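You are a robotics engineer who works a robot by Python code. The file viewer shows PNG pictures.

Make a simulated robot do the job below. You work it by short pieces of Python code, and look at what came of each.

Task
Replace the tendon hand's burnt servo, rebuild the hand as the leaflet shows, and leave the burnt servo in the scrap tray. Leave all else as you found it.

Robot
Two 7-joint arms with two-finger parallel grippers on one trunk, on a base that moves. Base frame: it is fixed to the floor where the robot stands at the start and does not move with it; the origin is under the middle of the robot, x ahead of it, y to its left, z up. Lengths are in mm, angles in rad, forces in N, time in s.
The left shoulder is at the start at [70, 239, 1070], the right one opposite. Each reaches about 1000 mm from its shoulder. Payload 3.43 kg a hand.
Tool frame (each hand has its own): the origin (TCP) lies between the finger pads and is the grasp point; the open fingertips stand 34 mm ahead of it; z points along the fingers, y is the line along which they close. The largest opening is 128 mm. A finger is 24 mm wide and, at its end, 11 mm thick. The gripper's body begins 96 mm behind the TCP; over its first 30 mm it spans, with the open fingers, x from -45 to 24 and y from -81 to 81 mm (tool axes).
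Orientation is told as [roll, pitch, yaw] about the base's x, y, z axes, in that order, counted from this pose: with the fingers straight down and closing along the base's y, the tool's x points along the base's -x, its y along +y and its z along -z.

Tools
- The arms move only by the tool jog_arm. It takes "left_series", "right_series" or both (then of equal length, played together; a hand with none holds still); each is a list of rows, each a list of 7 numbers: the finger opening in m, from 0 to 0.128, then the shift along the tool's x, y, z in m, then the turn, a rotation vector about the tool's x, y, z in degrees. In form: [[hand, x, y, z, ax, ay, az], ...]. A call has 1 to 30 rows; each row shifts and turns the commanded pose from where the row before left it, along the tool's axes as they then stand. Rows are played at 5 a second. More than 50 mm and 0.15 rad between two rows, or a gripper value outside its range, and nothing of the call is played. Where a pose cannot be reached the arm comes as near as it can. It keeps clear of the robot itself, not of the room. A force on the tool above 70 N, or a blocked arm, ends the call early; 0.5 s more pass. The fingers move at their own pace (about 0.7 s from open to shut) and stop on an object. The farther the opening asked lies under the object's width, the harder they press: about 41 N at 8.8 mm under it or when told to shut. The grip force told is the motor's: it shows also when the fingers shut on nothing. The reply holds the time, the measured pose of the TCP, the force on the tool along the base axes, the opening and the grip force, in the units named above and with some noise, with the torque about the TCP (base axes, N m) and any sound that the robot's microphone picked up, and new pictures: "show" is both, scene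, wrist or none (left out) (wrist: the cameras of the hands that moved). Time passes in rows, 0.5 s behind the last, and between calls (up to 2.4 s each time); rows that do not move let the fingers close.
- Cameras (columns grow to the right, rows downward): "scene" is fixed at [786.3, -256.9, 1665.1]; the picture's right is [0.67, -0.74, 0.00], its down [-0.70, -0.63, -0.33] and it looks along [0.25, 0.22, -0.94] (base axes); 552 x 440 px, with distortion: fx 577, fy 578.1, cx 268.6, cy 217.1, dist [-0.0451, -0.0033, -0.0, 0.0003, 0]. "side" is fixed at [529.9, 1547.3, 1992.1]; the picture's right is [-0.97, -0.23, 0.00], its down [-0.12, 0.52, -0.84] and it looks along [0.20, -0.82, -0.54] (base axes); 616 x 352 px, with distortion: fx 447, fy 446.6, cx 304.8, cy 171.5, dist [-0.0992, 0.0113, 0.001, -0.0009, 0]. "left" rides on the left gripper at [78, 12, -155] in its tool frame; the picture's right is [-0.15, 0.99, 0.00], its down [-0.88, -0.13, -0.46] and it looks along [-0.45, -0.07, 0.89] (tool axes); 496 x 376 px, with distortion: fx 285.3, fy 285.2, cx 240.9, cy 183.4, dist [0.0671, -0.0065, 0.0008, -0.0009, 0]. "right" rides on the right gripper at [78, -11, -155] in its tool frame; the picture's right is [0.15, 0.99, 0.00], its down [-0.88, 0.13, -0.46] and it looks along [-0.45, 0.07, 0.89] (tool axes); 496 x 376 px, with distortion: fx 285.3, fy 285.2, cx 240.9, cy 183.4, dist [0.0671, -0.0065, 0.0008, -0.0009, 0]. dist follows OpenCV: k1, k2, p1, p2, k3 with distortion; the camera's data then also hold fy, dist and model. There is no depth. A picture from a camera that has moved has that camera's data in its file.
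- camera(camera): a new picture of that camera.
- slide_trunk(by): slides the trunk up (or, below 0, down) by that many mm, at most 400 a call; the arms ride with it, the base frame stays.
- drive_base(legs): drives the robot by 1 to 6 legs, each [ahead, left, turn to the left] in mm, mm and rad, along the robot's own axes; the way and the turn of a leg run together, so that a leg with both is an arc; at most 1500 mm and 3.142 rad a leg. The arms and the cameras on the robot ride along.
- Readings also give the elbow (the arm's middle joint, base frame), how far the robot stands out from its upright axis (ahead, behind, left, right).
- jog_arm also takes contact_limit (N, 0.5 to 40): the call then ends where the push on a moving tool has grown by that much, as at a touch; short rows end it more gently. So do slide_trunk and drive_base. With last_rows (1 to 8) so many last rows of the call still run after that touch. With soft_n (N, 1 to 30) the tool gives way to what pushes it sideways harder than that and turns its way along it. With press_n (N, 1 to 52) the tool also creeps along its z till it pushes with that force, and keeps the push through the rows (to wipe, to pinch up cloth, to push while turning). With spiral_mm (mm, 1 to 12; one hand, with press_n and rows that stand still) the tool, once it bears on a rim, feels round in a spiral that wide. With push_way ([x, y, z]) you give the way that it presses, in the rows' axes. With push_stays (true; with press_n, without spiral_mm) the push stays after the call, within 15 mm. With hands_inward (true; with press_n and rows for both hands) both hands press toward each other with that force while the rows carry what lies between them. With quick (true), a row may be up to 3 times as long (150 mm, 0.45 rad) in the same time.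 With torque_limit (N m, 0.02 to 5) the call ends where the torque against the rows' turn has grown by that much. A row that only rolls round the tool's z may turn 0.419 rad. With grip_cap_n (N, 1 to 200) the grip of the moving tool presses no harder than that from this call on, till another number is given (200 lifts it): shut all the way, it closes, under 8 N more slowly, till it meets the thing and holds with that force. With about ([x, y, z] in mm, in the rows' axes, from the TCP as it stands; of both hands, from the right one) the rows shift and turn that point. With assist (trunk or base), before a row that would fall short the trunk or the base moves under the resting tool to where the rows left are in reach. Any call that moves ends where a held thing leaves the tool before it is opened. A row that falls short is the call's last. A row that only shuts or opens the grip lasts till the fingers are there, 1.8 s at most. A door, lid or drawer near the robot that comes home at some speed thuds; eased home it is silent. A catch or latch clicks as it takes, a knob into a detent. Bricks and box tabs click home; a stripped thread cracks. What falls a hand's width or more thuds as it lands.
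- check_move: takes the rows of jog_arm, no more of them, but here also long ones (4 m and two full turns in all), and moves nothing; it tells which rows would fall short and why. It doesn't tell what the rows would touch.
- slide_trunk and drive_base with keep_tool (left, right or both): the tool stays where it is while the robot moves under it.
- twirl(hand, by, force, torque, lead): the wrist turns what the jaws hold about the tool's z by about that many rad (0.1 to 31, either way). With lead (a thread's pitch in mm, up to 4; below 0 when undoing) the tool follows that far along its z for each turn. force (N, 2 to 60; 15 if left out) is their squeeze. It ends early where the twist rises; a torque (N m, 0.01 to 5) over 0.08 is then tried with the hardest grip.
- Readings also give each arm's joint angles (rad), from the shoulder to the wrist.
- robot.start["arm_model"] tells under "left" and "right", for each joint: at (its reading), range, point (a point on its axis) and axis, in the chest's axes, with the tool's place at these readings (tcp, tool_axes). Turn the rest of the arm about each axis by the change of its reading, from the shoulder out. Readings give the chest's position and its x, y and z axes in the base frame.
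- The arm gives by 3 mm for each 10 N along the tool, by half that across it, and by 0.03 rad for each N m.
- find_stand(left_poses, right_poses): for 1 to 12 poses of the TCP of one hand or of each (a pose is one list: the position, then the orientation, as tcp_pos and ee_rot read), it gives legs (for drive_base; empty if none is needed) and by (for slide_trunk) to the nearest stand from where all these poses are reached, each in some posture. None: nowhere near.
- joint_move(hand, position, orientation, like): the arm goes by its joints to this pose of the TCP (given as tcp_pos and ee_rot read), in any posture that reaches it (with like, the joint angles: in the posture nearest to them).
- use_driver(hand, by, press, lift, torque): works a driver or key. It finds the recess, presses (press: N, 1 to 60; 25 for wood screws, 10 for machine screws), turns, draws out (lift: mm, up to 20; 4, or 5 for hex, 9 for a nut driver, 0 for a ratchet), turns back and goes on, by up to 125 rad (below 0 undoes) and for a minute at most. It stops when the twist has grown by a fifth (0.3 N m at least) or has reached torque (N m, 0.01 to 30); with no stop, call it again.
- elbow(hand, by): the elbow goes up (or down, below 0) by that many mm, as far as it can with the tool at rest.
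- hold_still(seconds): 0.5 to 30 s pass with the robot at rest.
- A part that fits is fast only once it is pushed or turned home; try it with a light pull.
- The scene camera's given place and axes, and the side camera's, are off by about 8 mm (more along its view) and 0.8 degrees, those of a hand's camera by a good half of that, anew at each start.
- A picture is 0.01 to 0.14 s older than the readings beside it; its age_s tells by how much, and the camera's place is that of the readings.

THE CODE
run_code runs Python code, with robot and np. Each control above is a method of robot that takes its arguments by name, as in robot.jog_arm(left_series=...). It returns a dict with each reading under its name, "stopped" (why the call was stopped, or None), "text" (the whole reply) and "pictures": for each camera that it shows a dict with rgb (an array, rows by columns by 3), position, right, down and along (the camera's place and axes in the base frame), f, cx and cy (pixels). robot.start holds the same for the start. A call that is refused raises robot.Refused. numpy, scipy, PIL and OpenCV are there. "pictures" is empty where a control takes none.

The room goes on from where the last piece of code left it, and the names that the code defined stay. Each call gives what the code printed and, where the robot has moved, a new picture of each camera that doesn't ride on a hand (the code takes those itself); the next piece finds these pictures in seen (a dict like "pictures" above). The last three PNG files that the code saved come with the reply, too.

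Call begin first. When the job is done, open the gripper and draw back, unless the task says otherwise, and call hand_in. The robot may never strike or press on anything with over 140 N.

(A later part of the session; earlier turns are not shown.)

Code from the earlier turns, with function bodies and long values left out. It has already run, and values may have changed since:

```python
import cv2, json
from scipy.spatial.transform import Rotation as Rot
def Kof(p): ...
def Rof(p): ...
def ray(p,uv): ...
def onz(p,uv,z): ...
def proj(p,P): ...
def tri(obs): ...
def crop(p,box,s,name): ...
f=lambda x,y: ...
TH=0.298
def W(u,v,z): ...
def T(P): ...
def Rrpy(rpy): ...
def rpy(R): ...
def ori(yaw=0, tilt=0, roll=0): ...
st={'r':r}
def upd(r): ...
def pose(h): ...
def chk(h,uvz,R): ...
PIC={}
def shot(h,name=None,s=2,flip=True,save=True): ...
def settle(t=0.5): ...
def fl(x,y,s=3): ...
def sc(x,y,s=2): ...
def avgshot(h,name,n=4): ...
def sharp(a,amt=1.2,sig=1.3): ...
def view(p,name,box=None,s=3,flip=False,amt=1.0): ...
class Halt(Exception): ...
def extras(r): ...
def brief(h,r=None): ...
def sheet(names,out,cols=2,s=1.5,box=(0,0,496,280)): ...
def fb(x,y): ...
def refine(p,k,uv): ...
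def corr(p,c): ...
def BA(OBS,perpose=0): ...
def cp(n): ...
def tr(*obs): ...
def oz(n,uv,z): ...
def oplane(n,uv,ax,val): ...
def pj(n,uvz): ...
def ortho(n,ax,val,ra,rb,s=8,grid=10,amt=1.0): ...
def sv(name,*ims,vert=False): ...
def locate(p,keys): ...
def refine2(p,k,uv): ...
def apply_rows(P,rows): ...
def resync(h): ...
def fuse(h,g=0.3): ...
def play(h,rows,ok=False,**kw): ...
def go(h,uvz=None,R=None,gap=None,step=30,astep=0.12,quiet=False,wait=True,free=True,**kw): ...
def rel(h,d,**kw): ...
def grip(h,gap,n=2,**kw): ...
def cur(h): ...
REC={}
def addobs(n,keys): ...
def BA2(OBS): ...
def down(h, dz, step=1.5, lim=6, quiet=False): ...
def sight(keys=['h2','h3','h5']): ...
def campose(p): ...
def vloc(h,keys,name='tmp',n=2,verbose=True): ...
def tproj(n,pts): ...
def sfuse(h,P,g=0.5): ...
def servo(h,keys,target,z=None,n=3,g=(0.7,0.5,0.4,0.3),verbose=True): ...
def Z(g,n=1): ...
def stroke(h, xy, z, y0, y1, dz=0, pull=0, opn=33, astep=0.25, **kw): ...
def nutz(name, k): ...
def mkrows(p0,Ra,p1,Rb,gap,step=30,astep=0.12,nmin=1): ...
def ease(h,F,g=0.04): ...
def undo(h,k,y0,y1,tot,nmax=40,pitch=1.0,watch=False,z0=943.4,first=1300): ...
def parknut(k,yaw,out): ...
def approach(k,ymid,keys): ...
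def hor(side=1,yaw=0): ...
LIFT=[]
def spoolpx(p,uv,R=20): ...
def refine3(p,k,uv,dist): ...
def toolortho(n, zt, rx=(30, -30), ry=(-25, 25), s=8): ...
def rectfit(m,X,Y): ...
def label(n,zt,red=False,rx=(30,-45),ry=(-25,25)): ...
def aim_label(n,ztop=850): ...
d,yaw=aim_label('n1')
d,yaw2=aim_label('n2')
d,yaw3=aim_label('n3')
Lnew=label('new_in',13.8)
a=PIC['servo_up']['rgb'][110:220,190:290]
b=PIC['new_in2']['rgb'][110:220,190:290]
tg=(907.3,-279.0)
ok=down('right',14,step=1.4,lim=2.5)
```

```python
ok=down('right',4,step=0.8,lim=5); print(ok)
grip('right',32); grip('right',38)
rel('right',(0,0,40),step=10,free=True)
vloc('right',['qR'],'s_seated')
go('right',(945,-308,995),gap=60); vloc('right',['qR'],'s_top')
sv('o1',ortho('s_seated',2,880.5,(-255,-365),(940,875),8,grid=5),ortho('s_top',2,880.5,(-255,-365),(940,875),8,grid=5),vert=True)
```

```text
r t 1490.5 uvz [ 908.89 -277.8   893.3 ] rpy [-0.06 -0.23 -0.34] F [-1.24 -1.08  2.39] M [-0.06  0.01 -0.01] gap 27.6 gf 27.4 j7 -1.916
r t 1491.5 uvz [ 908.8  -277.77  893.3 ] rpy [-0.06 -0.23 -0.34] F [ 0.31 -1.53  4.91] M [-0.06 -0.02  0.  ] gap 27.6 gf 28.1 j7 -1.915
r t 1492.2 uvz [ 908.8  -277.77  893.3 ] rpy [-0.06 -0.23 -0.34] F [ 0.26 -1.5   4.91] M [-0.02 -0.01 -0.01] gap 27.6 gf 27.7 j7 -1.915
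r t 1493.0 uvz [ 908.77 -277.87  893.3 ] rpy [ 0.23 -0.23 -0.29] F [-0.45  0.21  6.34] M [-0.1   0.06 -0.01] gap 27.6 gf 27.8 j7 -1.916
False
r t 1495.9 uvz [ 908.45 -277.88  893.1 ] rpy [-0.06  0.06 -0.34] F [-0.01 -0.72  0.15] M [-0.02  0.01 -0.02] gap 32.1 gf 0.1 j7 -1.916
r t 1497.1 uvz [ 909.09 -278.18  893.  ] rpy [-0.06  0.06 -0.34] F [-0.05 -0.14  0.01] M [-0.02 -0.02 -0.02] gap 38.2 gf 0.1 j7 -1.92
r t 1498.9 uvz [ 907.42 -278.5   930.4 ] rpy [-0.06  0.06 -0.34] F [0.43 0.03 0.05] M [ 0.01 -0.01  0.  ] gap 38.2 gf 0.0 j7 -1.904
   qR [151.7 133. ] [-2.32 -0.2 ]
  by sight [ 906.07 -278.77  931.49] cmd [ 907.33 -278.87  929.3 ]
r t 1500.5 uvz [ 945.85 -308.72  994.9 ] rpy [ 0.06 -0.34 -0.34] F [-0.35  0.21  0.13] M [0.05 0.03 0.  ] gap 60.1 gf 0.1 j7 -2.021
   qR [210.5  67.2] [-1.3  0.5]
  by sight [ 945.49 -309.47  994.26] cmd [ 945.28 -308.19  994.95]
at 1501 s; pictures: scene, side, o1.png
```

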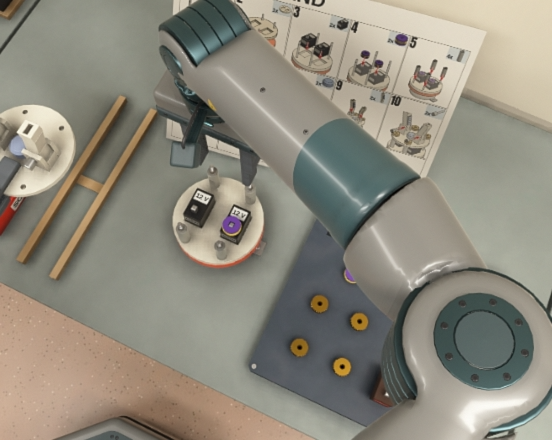

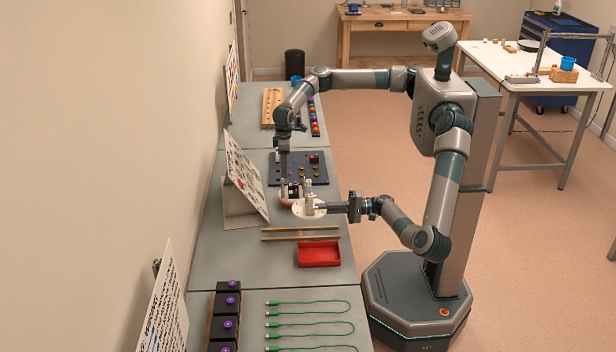

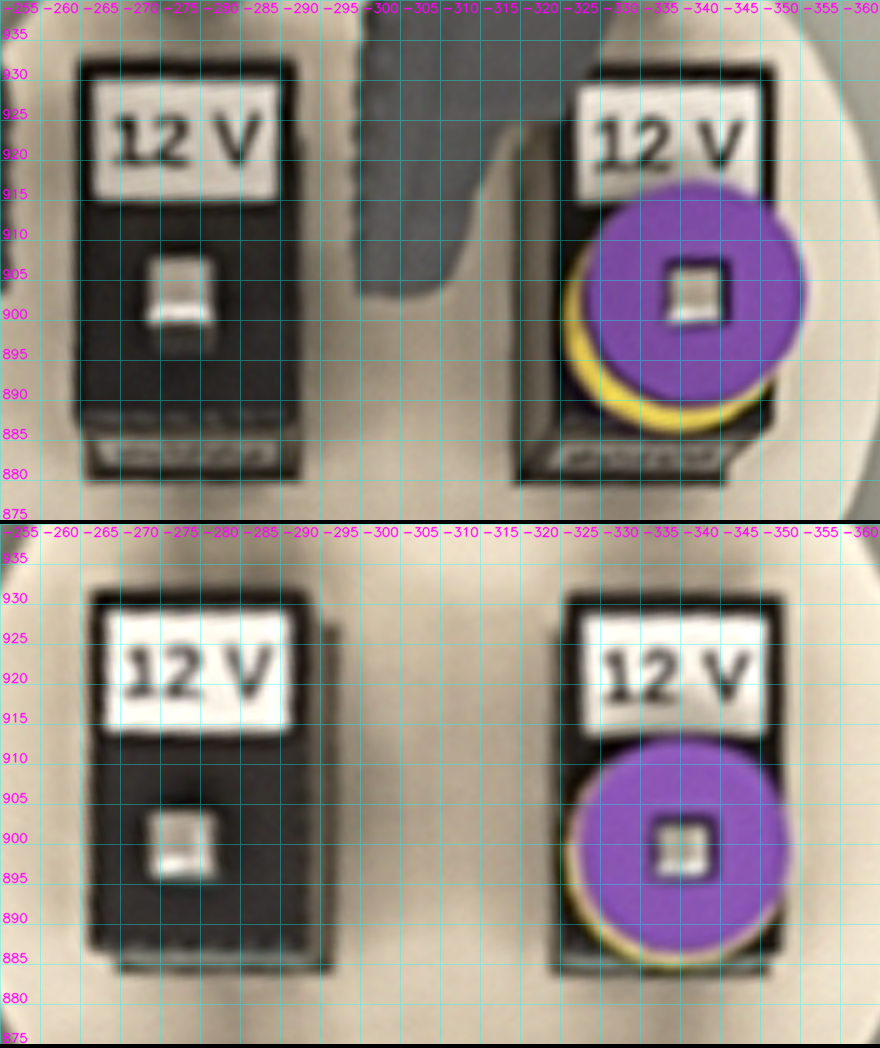

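```python
def offs(n,uv,ztool):
    # table-frame offset from the tool axis to the point seen at uv, on the plane ztool ahead of the TCP
    p=PIC[n]; P,R=campose(p); o,d=ray(cp(p),uv); zt=R[:,2]; X=o+d*((P+zt*ztool-o)@zt)/(d@zt); return T(X-(P+zt*ztool))
uv0=spoolpx(PIC['spool_in'],(237.6,166),24); print(uv0,offs('spool_in',uv0,23.4))
go('right',(925,-525,990),gap=37)
go('right',(925,-525,875),step=20)
for z in(875,851.3):
    go('right',(*cur('right')[:2],z),step=6,contact_limit=4,free=False)
    for i in range(2):
        p=avgshot('right','t2',2); zt=T(campose(p)[0])[2]-827.8
        uv=spoolpx(p,tuple(tproj('t2',[(0,0,zt)])[0]),24); d=offs('t2',uv,zt); print(uv,d)
        if np.abs(d).max()>0.4: rel('right',(0.7*d[0],0.7*d[1],0),quiet=True)
grip('right',30); grip('right',0)
rel('right',(0,0,10),step=3)
p=avgshot('right','spool_in2'); uv1=spoolpx(p,(237.6,166),24); print(uv1,spoolpx(PIC['spool_up'],(237.6,166),24))
sv('o1',toolortho('spool_up',23.4,(18,-18),(-18,18),14)[0],toolortho('spool_in2',23.4,(18,-18),(-18,18),14)[0])
```

```text
(np.float64(237.60912884715702), np.float64(165.95605112154408)) [-0.23 -0.01 -0.  ]
r t 1503.4 uvz [ 924.5  -526.03  991.  ] rpy [-0.06 -0.17 -0.46] F [-0.36 -0.11 -0.14] M [ 0.02  0.   -0.01] gap 36.5 gf 0.0 j7 -2.211
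r t 1505.6 uvz [ 926.43 -525.89  874.4 ] rpy [-0.17 -0.11 -0.46] F [ 0.45 -0.13  0.02] M [ 0.02 -0.01  0.01] gap 36.5 gf 0.0 j7 -2.243
r t 1506.8 uvz [ 926.8  -525.69  874.9 ] rpy [-0.17 -0.11 -0.46] F [ 0.07  0.3  -0.21] M [-0.01 -0.04  0.  ] gap 36.5 gf 0.0 j7 -2.241
(np.float64(239.61965504651886), np.float64(150.87666345825875)) [-1.92  1.02 -0.01]
(np.float64(238.96859520145355), np.float64(153.54657380871745)) [ 0.06  0.81 -0.  ]
r t 1511.0 uvz [ 924.38 -523.69  850.4 ] rpy [-0.17 -0.11 -0.46] F [-0.21 -0.16  0.07] M [-0.03  0.01  0.03] gap 36.5 gf 0.0 j7 -2.241
(np.float64(235.93187046565245), np.float64(167.1888301002692)) [ 0.72 -1.    0.  ]
(np.float64(237.6187197235021), np.float64(166.59400302787085)) [-0.51 -0.02 -0.  ]
r t 1514.1 uvz [ 923.46 -523.3   851.9 ] rpy [-0.17  0.   -0.46] F [ 0.01  0.07 -0.4 ] M [0.01 0.02 0.01] gap 29.2 gf 0.1 j7 -2.243
r t 1515.6 uvz [ 923.62 -523.77  851.8 ] rpy [ 0.11 -0.29 -0.46] F [-0.38  0.08  0.11] M [ 0.01 -0.02  0.01] gap 24.7 gf 24.6 j7 -2.243
r t 1517.3 uvz [ 923.9  -523.54  860.7 ] rpy [ 0.11 -0.29 -0.46] F [ 0.22  0.05 -0.04] M [-0.01  0.01  0.  ] gap 24.7 gf 25.0 j7 -2.236
(np.float64(238.16373690337602), np.float64(166.4918509895227)) (np.float64(238.31984924623114), np.float64(164.72688442211054))
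at 1517 s; pictures: scene, side, o1.png
```

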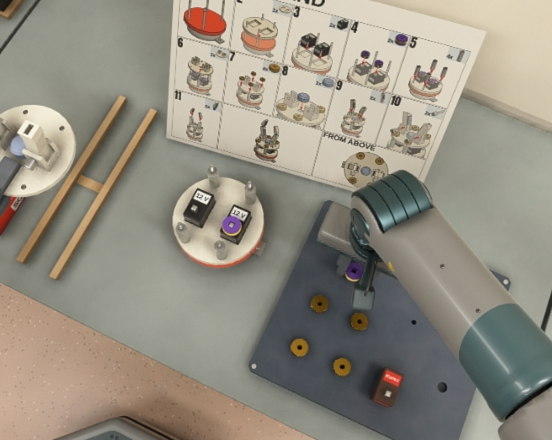

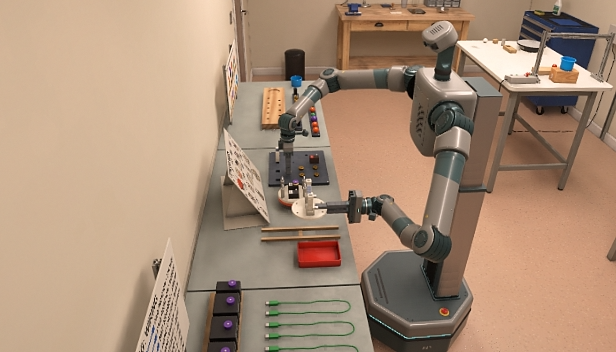

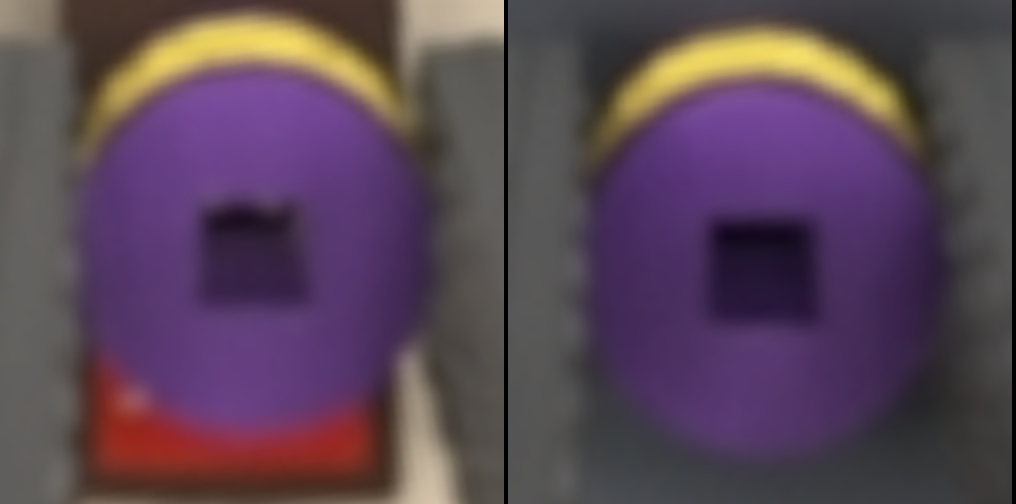

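```python
tg=(896.8,-278.7)
go('right',(924,-524,995),step=25)
go('right',(*tg,995),ori(-0.2))
servo('right',['qR'],tg,n=2)
go('right',(*tg,932),step=8,contact_limit=4,free=False)
servo('right',['qR'],tg,n=3,g=(.6,.4,.3,.3))
print(vloc('right',['qR'],'t2'))
ok=down('right',13,step=1.3,lim=2.0); print(ok)
vloc('right',['qR'],'t3'); view(PIC['t3'],'t3',(100,60,340,260),4)
```

```text
r t 1519.8 uvz [ 925.06 -524.21  996.  ] rpy [ 0.11 -0.29 -0.46] F [-0.1   0.01 -0.2 ] M [-0.01  0.01  0.  ] gap 24.7 gf 24.9 j7 -2.21
r t 1522.6 uvz [ 897.25 -277.57  994.6 ] rpy [0.17 0.   0.06] F [ 0.19 -0.19 -0.4 ] M [-0.   -0.01 -0.03] gap 24.7 gf 24.7 j7 -1.862
   sight [ 895.33 -277.91  993.96] err [ 1.47 -0.79]
   sight [ 895.53 -277.86  995.14] err [ 1.27 -0.84]
r t 1528.2 uvz [ 899.31 -278.    931.9 ] rpy [0.17 0.   0.06] F [ 0.09  0.01 -0.14] M [-0.01  0.03 -0.01] gap 24.7 gf 24.5 j7 -1.883
   sight [ 897.72 -279.37  930.47] err [-0.92  0.67]
   sight [ 896.92 -279.14  931.79] err [-0.12  0.44]
   sight [ 895.9  -278.79  932.67] err [0.9  0.09]
   qR [151.8 146.1] [-1.5  -0.53]
  by sight [ 895.88 -278.84  932.66] cmd [ 896.75 -278.71  932.  ]
[ 895.88 -278.84  932.66]
r t 1531.8 uvz [ 897.37 -278.55  932.8 ] rpy [0.17 0.   0.06] F [-0.16  0.28  0.12] M [ 0.03  0.01 -0.01] gap 24.7 gf 24.5 j7 -1.881
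r t 1533.0 uvz [ 897.61 -278.1   930.9 ] rpy [0.17 0.   0.06] F [ 0.17 -0.1  -0.12] M [-0.01  0.02  0.02] gap 24.7 gf 24.8 j7 -1.88
r t 1534.2 uvz [ 897.12 -277.64  927.8 ] rpy [0.17 0.   0.06] F [ 0.17 -0.02 -0.29] M [-0.02  0.02  0.04] gap 24.7 gf 24.9 j7 -1.883
r t 1535.2 uvz [ 896.26 -278.74  927.1 ] rpy [0.17 0.   0.06] F [-0.01  0.38 -0.64] M [-0.   -0.01  0.03] gap 24.7 gf 24.5 j7 -1.883
r t 1536.2 uvz [ 897.24 -278.62  926.2 ] rpy [0.17 0.   0.06] F [ 0.67 -0.13  1.41] M [0.04 0.01 0.  ] gap 24.7 gf 24.6 j7 -1.881
r t 1537.2 uvz [ 897.4  -278.77  925.2 ] rpy [0.17 0.   0.06] F [0.55 0.34 0.17] M [0.02 0.02 0.  ] gap 24.7 gf 24.6 j7 -1.881
r t 1538.1 uvz [ 895.81 -279.54  924.7 ] rpy [0.17 0.   0.06] F [ 0.57  0.38 -0.03] M [-0.   -0.01 -0.03] gap 24.7 gf 24.8 j7 -1.88
r t 1539.1 uvz [ 897.04 -279.29  921.9 ] rpy [0.17 0.   0.06] F [ 0.68 -0.26  0.02] M [ 0.04 -0.02 -0.03] gap 24.7 gf 24.9 j7 -1.881
r t 1540.2 uvz [ 897.03 -277.61  921.1 ] rpy [0.17 0.   0.06] F [ 0.35 -0.22  0.19] M [-0.02 -0.04 -0.01] gap 24.7 gf 24.4 j7 -1.883
r t 1541.2 uvz [ 896.37 -279.4   919.3 ] rpy [0.17 0.   0.06] F [0.28 0.1  0.16] M [-0.02 -0.02 -0.02] gap 24.7 gf 24.9 j7 -1.883
True
   qR [147.7 152.8] [-0.66 -0.36]
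  by sight [ 896.06 -279.58  919.92] cmd [ 896.75 -278.7   919.  ]
at 1541 s; pictures: scene, side, t3.png
```

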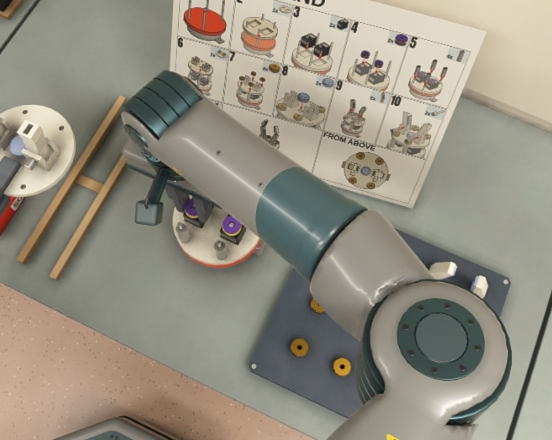

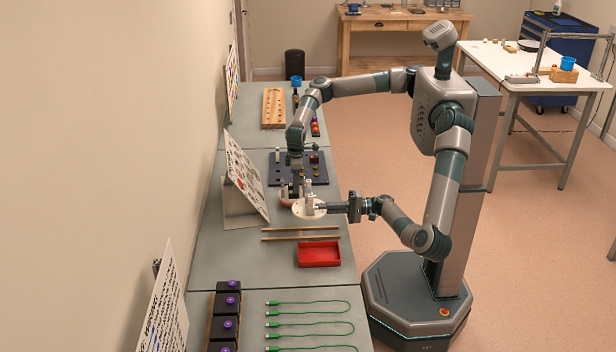

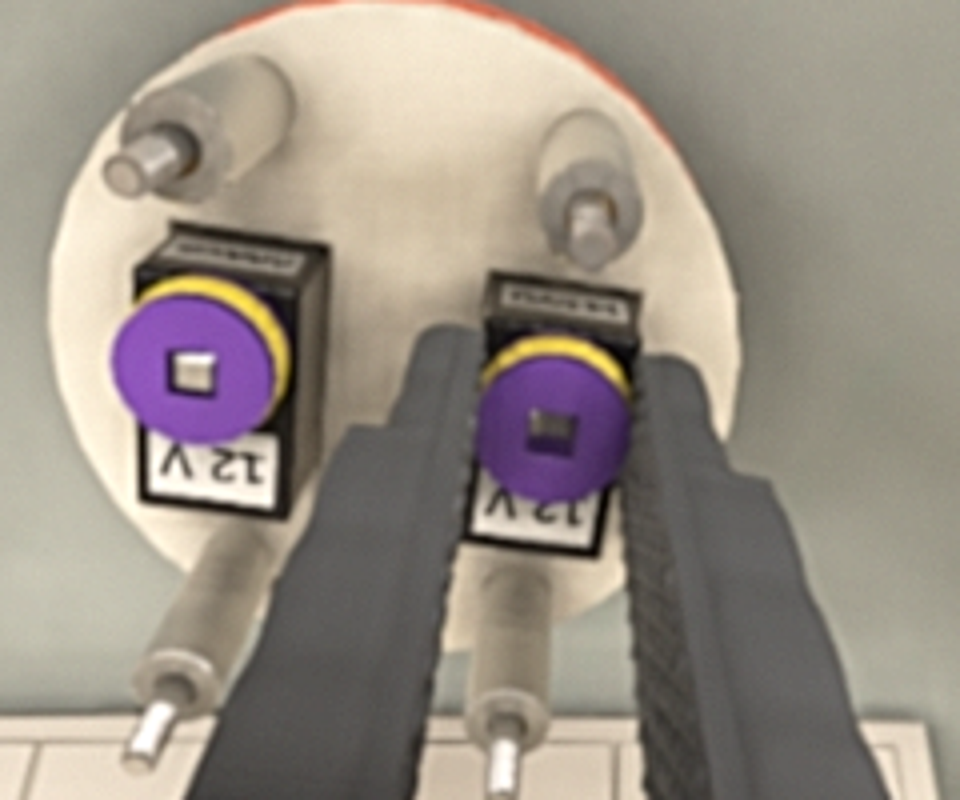

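```python
ok=down('right',6,step=0.8,lim=5); print(ok)
grip('right',30); grip('right',36)
vloc('right',['qL','qR'],'t3'); view(PIC['t3'],'t3',(100,60,340,260),4)
rel('right',(0,0,70),step=10,free=True)
go('right',(900,-285,985),ori(0,0),gap=100); avgshot('right','f2b')
sv('o1',*[cv2.resize(sharp(PIC[n]['rgb'][40:220,130:310]),None,fx=4,fy=4,interpolation=cv2.INTER_CUBIC) for n in('f2','f2b')])
```

```text
r t 1542.2 uvz [ 897.09 -279.1   918.8 ] rpy [0.17 0.   0.06] F [0.33 0.16 0.12] M [ 0.01 -0.01 -0.02] gap 24.7 gf 24.4 j7 -1.885
r t 1543.0 uvz [ 896.62 -278.95  918.8 ] rpy [0.06 0.   0.06] F [ 0.7  -0.49  0.22] M [ 0.   -0.03 -0.04] gap 24.7 gf 24.8 j7 -1.883
r t 1544.0 uvz [ 897.64 -279.37  916.9 ] rpy [0.17 0.   0.06] F [0.46 0.29 0.33] M [-0.01 -0.07 -0.04] gap 24.7 gf 25.0 j7 -1.883
r t 1545.1 uvz [ 895.96 -278.02  916.1 ] rpy [0.17 0.   0.06] F [ 0.88 -0.18  0.3 ] M [ 0.01 -0.02  0.04] gap 24.7 gf 24.9 j7 -1.883
r t 1545.8 uvz [ 896.06 -278.04  916.1 ] rpy [0.17 0.   0.06] F [0.38 0.15 0.16] M [0.   0.01 0.04] gap 24.7 gf 24.9 j7 -1.883
r t 1546.6 uvz [ 896.06 -278.04  916.1 ] rpy [0.17 0.   0.06] F [ 0.44  0.05 -0.27] M [ 0.01 -0.03 -0.02] gap 24.7 gf 24.8 j7 -1.883
r t 1547.6 uvz [ 896.98 -278.43  913.8 ] rpy [0.17 0.   0.06] F [ 0.7  -0.33  0.12] M [ 0.02 -0.02  0.01] gap 24.7 gf 24.5 j7 -1.885
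r t 1548.6 uvz [ 897.09 -278.78  914.5 ] rpy [ 0.11 -0.17  0.  ] F [1.22 0.38 1.6 ] M [-0.02 -0.06  0.  ] gap 24.7 gf 24.5 j7 -1.883
True
r t 1549.9 uvz [ 895.77 -277.96  914.5 ] rpy [ 0.11 -0.06  0.  ] F [0.1  0.04 0.1 ] M [0.03 0.02 0.02] gap 29.6 gf 0.1 j7 -1.883
r t 1551.2 uvz [ 897.2  -278.08  914.1 ] rpy [ 0.   -0.06  0.  ] F [-0.28 -0.07  0.04] M [ 0.03 -0.01  0.  ] gap 35.5 gf 0.0 j7 -1.885
   qL [236.8 168.5] [-1.12 -0.47]
   qR [144.  155.9] [-1.26 -1.05]
  by sight [ 896.41 -278.79  913.31] cmd [ 896.74 -278.69  913.4 ]
r t 1553.6 uvz [ 896.34 -279.18  984.8 ] rpy [ 0.   -0.06  0.  ] F [-0.14  0.2   0.4 ] M [ 0.02 -0.03  0.  ] gap 35.5 gf 0.0 j7 -1.866
r t 1554.9 uvz [ 900.64 -283.22  984.5 ] rpy [-0.11  0.17  0.06] F [-0.22  0.68 -0.39] M [0.01 0.01 0.01] gap 99.4 gf 0.1 j7 -1.881
at 1555 s; pictures: scene, side, t3.png, o1.png
```

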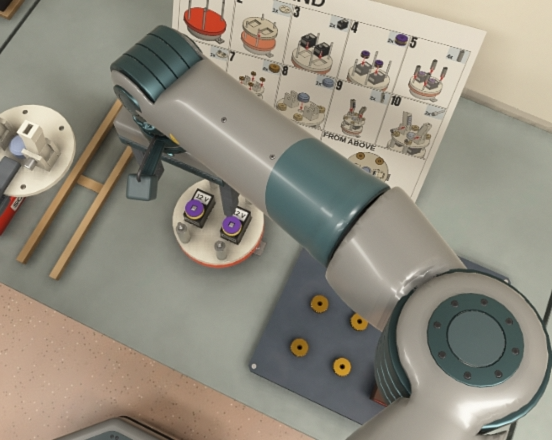

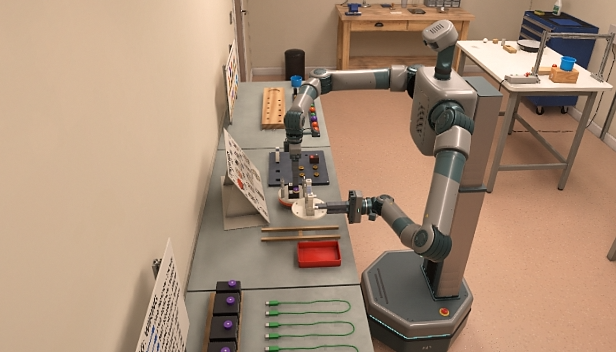

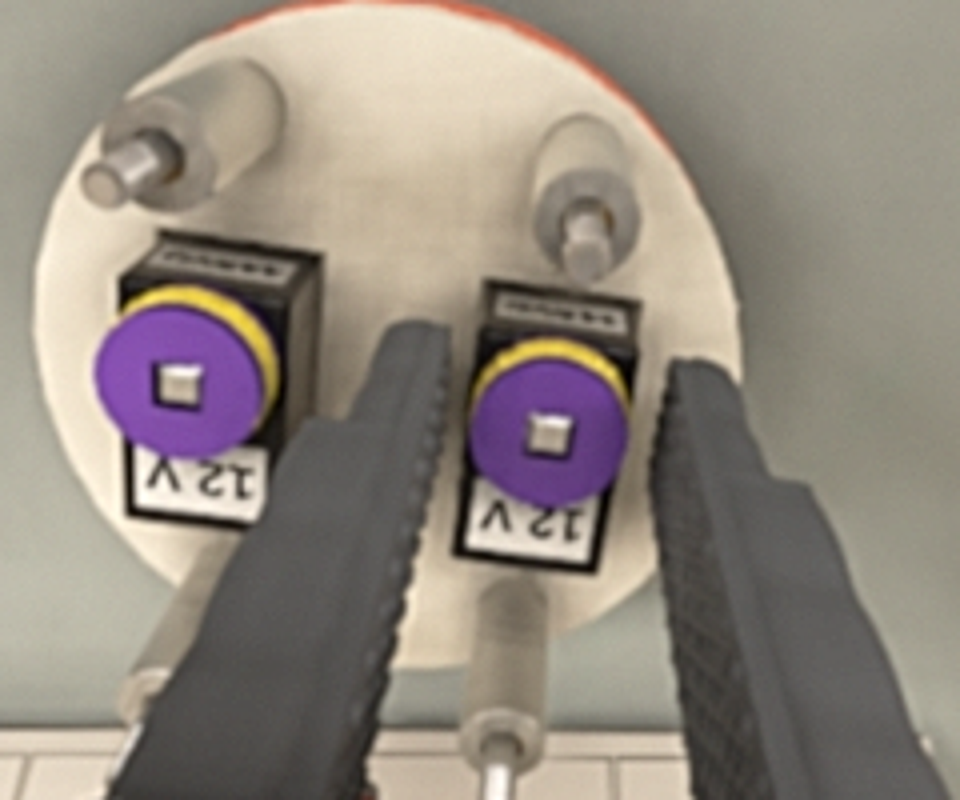

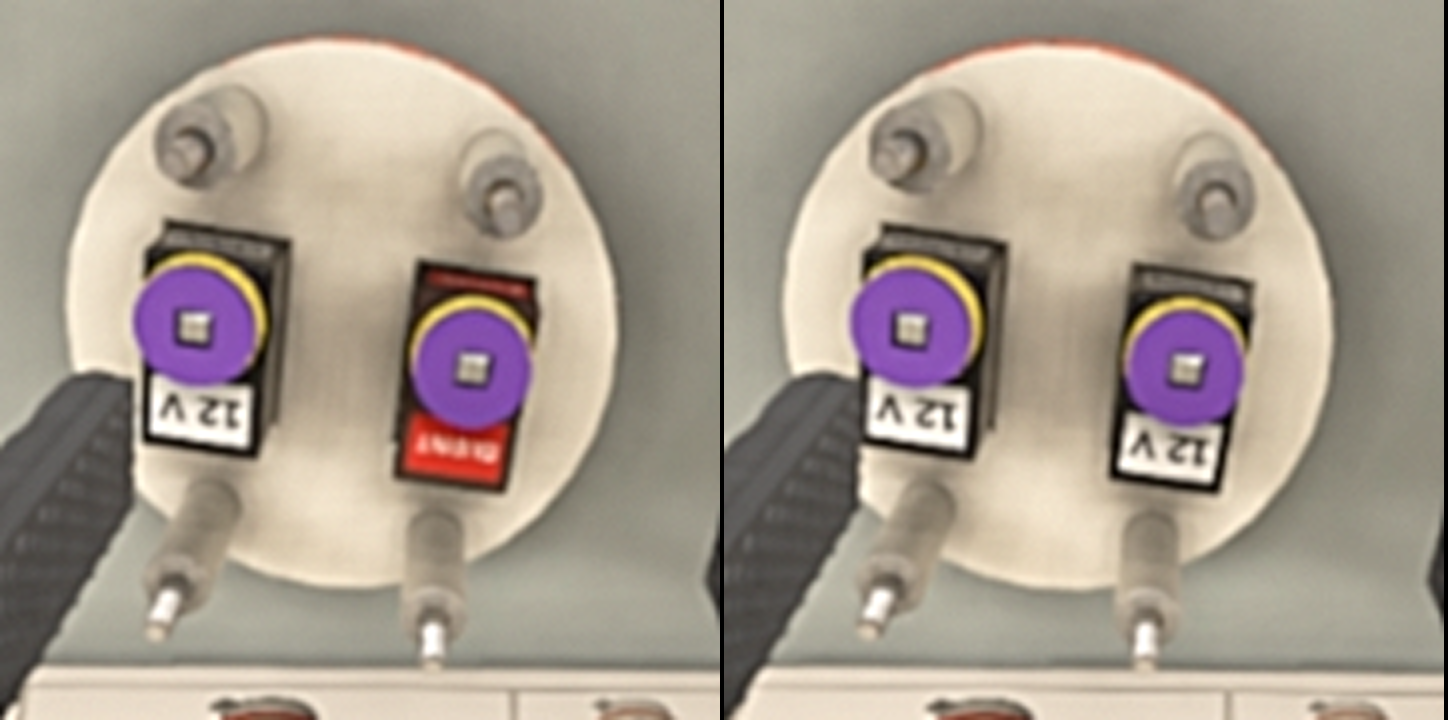

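```python
go('right',(900,-330,1110))
go('right',(885,-480,1110),ori(-90,0))
go('left',(852,-308.6,965),hor(1),step=15,free=False)
print(LIFT[-1],st['r']['left_joint angles'],REC['plate'][3])
go('left',(852,-308.6,930.2),step=6,free=False,contact_limit=3)
go('right',(885,-360,1075))
avgshot('left','pl1'); avgshot('right','pr1')
sv('o1',*[cv2.resize(sharp(PIC[n]['rgb'][40:240,120:320]),None,fx=4,fy=4,interpolation=cv2.INTER_CUBIC) for n in('plateL9','pl1')])
sv('o2',*[cv2.resize(sharp(PIC[n]['rgb'][0:180,170:370]),None,fx=4,fy=4,interpolation=cv2.INTER_CUBIC) for n in('plateR9','pr1')])
```

```text
r t 1557.0 uvz [ 900.88 -331.83 1109.7 ] rpy [-0.11  0.23  0.11] F [-0.17 -0.17  0.01] M [-0.03 -0.   -0.01] gap 99.4 gf 0.1 j7 -1.913
r t 1561.0 uvz [ 884.67 -480.63 1109.3 ] rpy [ -0.17   0.06 -89.61] F [ 0.01  0.04 -0.44] M [ 0.02  0.01 -0.01] gap 99.4 gf 0.0 j7 -0.494
l t 1565.5 uvz [ 850.92 -309.89  966.2 ] rpy [ 90.07   0.11 -90.01] F [-0.33 -0.09 -2.15] M [-0.    0.14  0.  ] gap 7.9 gf 41.3 j7 -0.14
(9, array([ 852.08, -308.67,  930.17]), array([ 852.74, -309.41,  930.2 ])) [0.59, 0.25, -1.45, 1.911, -0.948, -1.527, -0.14] [0.552, 0.246, -1.484, 1.777, -1.002, -1.478, -0.012]
l t 1568.1 uvz [ 853.12 -308.17  930.1 ] rpy [ 90.07   0.11 -90.01] F [-0.18  0.42 -2.49] M [-0.05  0.17  0.  ] gap 7.9 gf 41.5 j7 -0.056
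r t 1570.8 uvz [ 886.76 -360.76 1074.7 ] rpy [ -0.17   0.06 -89.61] F [-0.08 -0.22  0.25] M [-0.01  0.02 -0.01] gap 99.4 gf 0.2 j7 -0.333
at 1571 s; pictures: scene, side, o1.png, o2.png
```

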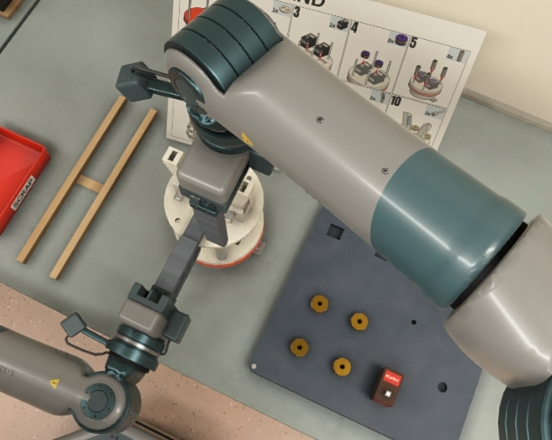

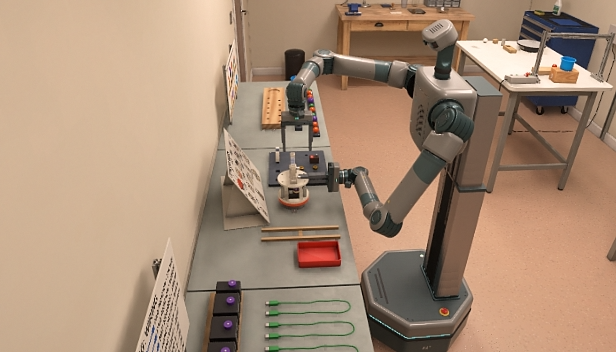

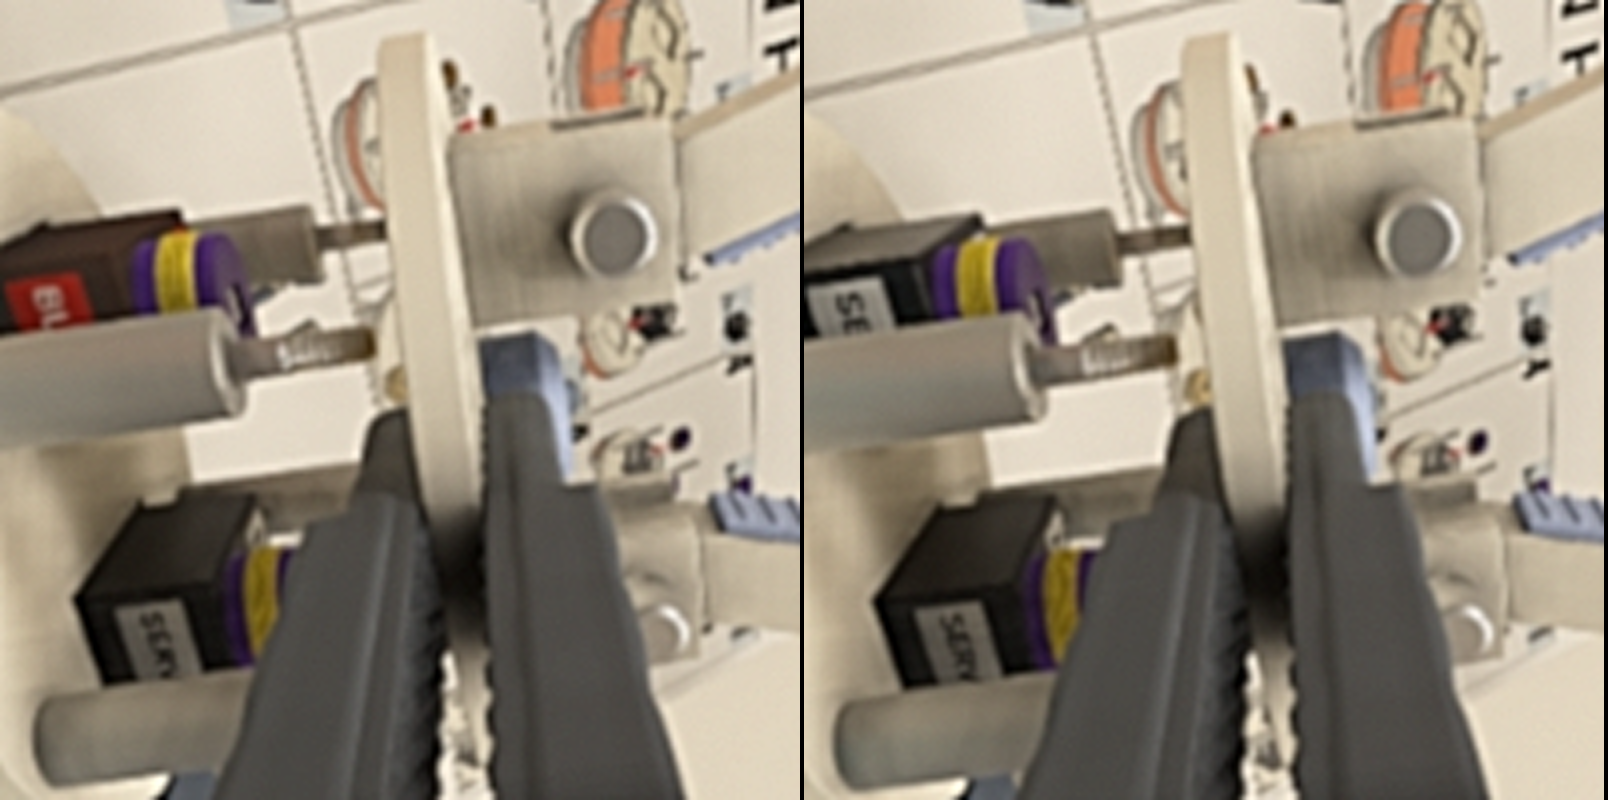

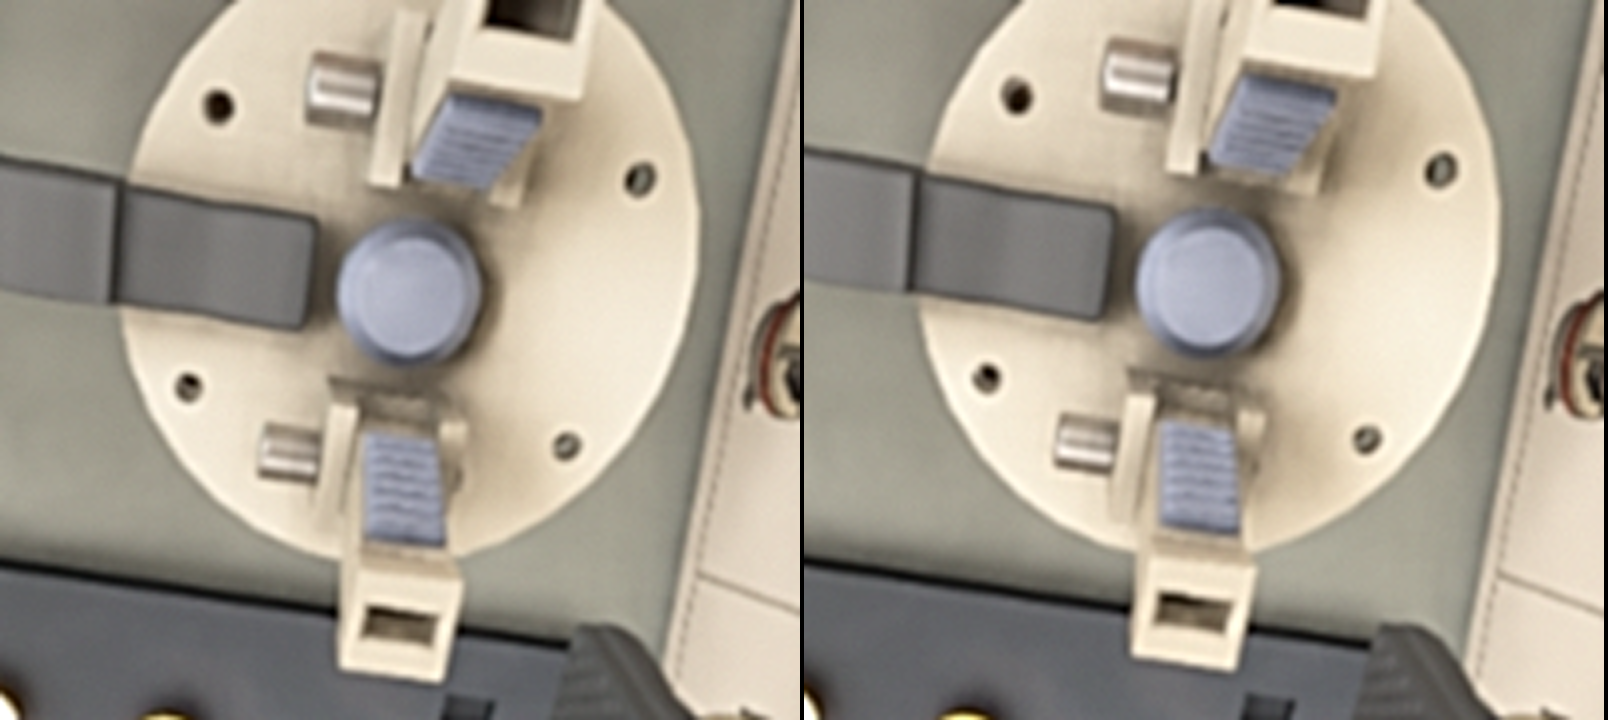

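```python
def pshift(a,b,box,m=6):
    x0,y0,x1,y1=box; A=cv2.cvtColor(PIC[a]['rgb'],cv2.COLOR_RGB2GRAY).astype(np.float32); B=cv2.cvtColor(PIC[b]['rgb'],cv2.COLOR_RGB2GRAY).astype(np.float32)
    R=cv2.matchTemplate(B[y0-m:y1+m,x0-m:x1+m],A[y0:y1,x0:x1],cv2.TM_CCOEFF_NORMED); _,mx,_,(i,j)=cv2.minMaxLoc(R)
    f=lambda l,c,r:0.5*(l-r)/(l-2*c+r)
    if not(0<i<2*m and 0<j<2*m): return np.array([i-m,j-m,mx])
    return np.array([i-m+f(*R[j,i-1:i+2]),j-m+f(*R[j-1:j+2,i]),mx])
BX={'FLsp':(160,118,200,148),'svR':(135,165,175,212),'FRsp':(124,205,160,240),'BLsp':(183,86,210,114),'leaf':(100,20,200,70),'plate':(255,75,295,120)}
def cmpL(ref,n): 
    for k,b in BX.items(): print('  ',k,pshift(ref,n,b))
cmpL('plateL9','pl1')
rel('left',(0,-0.6,0)); avgshot('left','pl1'); cmpL('plateL9','pl1')
```

```text
FLsp [-0.7   1.44  0.98]
   svR [-1.04  0.63  0.99]
   FRsp [-1.05  0.96  1.  ]
   BLsp [-1.04  1.14  0.99]
   leaf [-1.21  1.12  0.99]
   plate [-0.16  0.05  0.97]
l t 1571.8 uvz [ 852.4  -309.83  929.5 ] rpy [ 90.07   0.06 -90.01] F [-0.25 -0.36 -2.71] M [-0.01  0.16  0.  ] gap 7.9 gf 41.0 j7 -0.052
   FLsp [-0.82 -0.98  0.99]
   svR [-1.4  -1.14  0.99]
   FRsp [-1.33 -0.85  0.99]
   BLsp [-1.11 -0.57  0.98]
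   leaf [-1.63 -0.99  0.98]
   plate [-0.15 -0.04  0.98]
at 1572 s; pictures: scene, side
```

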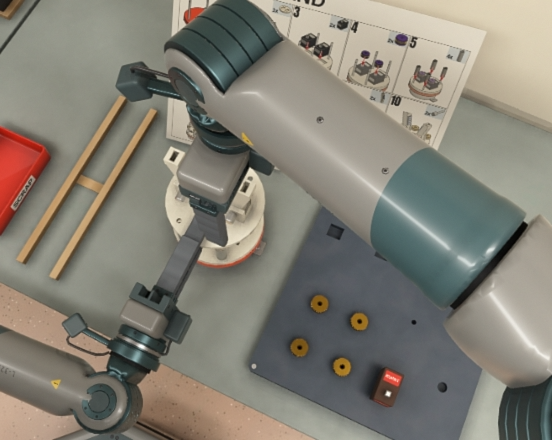

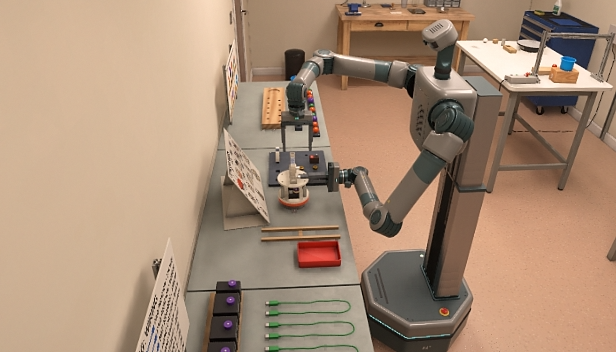

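```python
rel('left',(0,0.3,0))
def downL(dz,step,lim):
    n=int(np.ceil(dz/step))
    for i in range(n):
        rel('left',(0,0,-dz/n)); F=T(st['r']['left_mean force'])
        if F[2]+2.6>lim or np.hypot(*F[:2])>8: return False
    return True
ok=downL(11,1.1,2.0); print(ok)
avgshot('left','pl1'); avgshot('right','pr1')
sv('o1',cv2.resize(sharp(PIC['pl1']['rgb'][40:240,120:320]),None,fx=4,fy=4,interpolation=cv2.INTER_CUBIC),cv2.resize(sharp(PIC['pr1']['rgb'][0:180,170:370]),None,fx=4,fy=4,interpolation=cv2.INTER_CUBIC))
```

```text
l t 1572.6 uvz [ 852.64 -309.38  929.9 ] rpy [ 90.07   0.06 -90.01] F [ 0.21 -0.16 -2.55] M [-0.03  0.14 -0.03] gap 7.9 gf 41.2 j7 -0.052
l t 1573.5 uvz [ 852.75 -309.72  930.2 ] rpy [ 90.07   0.06 -90.01] F [-0.07 -0.06 -2.67] M [ 0.04  0.13 -0.01] gap 7.9 gf 41.3 j7 -0.052
l t 1574.3 uvz [ 852.53 -308.4   928.7 ] rpy [ 90.07   0.06 -90.01] F [ 0.37  0.33 -2.67] M [-0.02  0.13 -0.02] gap 7.9 gf 41.0 j7 -0.051
l t 1575.4 uvz [ 852.84 -308.39  926.5 ] rpy [ 90.07   0.06 -90.01] F [-0.2  -0.07 -2.36] M [ 0.    0.15 -0.03] gap 7.9 gf 41.1 j7 -0.045
l t 1576.4 uvz [ 851.26 -308.43  925.5 ] rpy [ 90.07   0.06 -90.01] F [-0.25 -0.21 -2.11] M [0.02 0.12 0.01] gap 7.9 gf 41.6 j7 -0.042
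l t 1577.6 uvz [ 851.66 -307.82  924.7 ] rpy [ 90.07   0.06 -90.01] F [ 0.03 -0.39 -2.6 ] M [-0.01  0.11 -0.01] gap 7.9 gf 41.0 j7 -0.042
l t 1578.7 uvz [ 852.36 -308.25  922.9 ] rpy [ 90.13   0.06 -89.95] F [ 0.02  0.29 -2.74] M [-0.03  0.15  0.01] gap 7.9 gf 40.8 j7 -0.038
l t 1579.7 uvz [ 851.86 -308.51  922.1 ] rpy [ 90.13   0.   -89.95] F [ 0.25 -0.23 -2.37] M [-0.02  0.13  0.02] gap 7.9 gf 40.9 j7 -0.037
l t 1580.5 uvz [ 851.83 -308.61  920.  ] rpy [ 90.13   0.06 -89.95] F [-0.07 -0.6  -2.21] M [-0.01  0.17 -0.06] gap 7.9 gf 40.5 j7 -0.033
l t 1581.5 uvz [ 851.64 -308.23  919.5 ] rpy [ 90.13   0.   -90.01] F [-0.56 -0.13 -2.64] M [ 0.01  0.14 -0.03] gap 7.9 gf 41.0 j7 -0.031
l t 1582.4 uvz [ 852.33 -309.39  919.9 ] rpy [ 90.13   0.   -90.01] F [-1.03  0.82 -2.12] M [ 0.03  0.14 -0.04] gap 7.9 gf 40.9 j7 -0.03
True
at 1582 s; pictures: scene, side, o1.png
```

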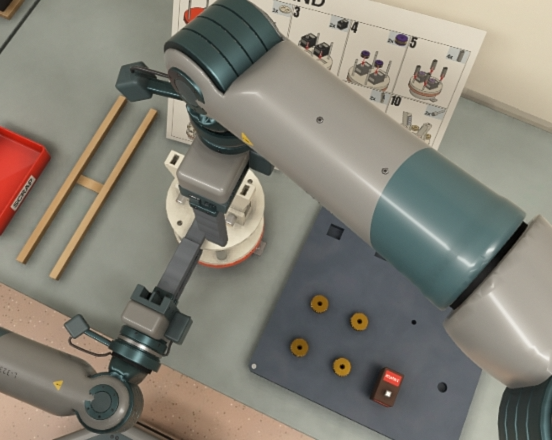

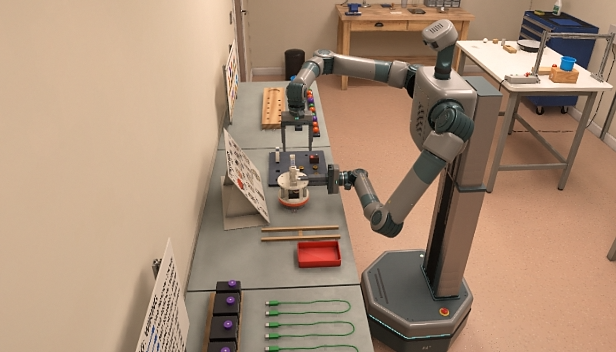

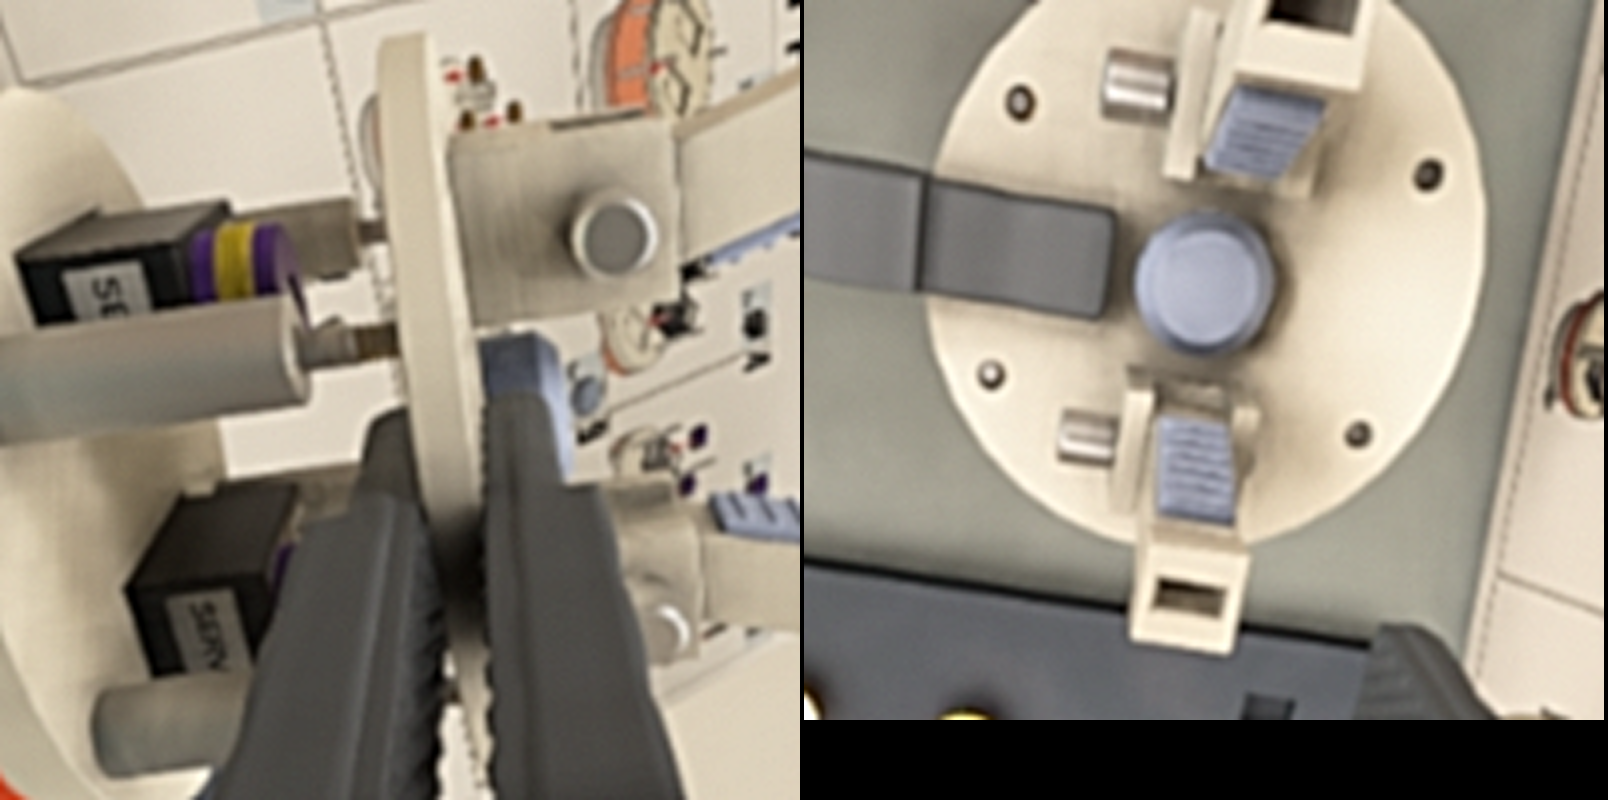

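```python
ok=downL(12,1.5,3.0); print(ok)
if ok: ok=downL(6,0.8,5.0); print(ok)
avgshot('left','pl1'); avgshot('right','pr1')
sv('o1',*[cv2.resize(sharp(PIC[n]['rgb'][40:240,120:320]),None,fx=4,fy=4,interpolation=cv2.INTER_CUBIC) for n in('plate_L','pl1')])
sv('o2',*[cv2.resize(sharp(PIC[n]['rgb'][0:180,170:370]),None,fx=4,fy=4,interpolation=cv2.INTER_CUBIC) for n in('plate_R','pr1')])
```

```text
l t 1583.2 uvz [ 851.75 -309.21  919.3 ] rpy [ 90.13   0.   -90.01] F [ 0.02 -0.11 -2.18] M [-0.03  0.15 -0.02] gap 7.9 gf 41.2 j7 -0.028
l t 1584.1 uvz [ 851.73 -308.26  916.4 ] rpy [ 90.07   0.   -89.95] F [-0.16  0.17 -2.5 ] M [0.01 0.16 0.02] gap 7.9 gf 41.1 j7 -0.024
l t 1585.2 uvz [ 852.17 -309.55  915.  ] rpy [ 90.07   0.   -89.95] F [ 0.14  0.2  -2.82] M [-0.01  0.1  -0.01] gap 7.9 gf 41.1 j7 -0.021
l t 1586.2 uvz [ 852.98 -310.32  914.4 ] rpy [ 90.07   0.   -89.95] F [-0.38 -0.15 -2.36] M [-0.03  0.17 -0.01] gap 7.9 gf 41.1 j7 -0.017
l t 1587.2 uvz [ 851.72 -307.63  911.5 ] rpy [ 90.07   0.   -89.95] F [-0.89  0.2  -1.68] M [-0.02  0.12 -0.04] gap 7.9 gf 40.9 j7 -0.012
l t 1588.0 uvz [ 851.69 -307.73  911.5 ] rpy [ 90.24   0.   -90.07] F [-0.12  0.19  2.45] M [0.02 0.11 0.02] gap 7.9 gf 41.3 j7 -0.01
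False
at 1588 s; pictures: scene, side, o1.png, o2.png
```

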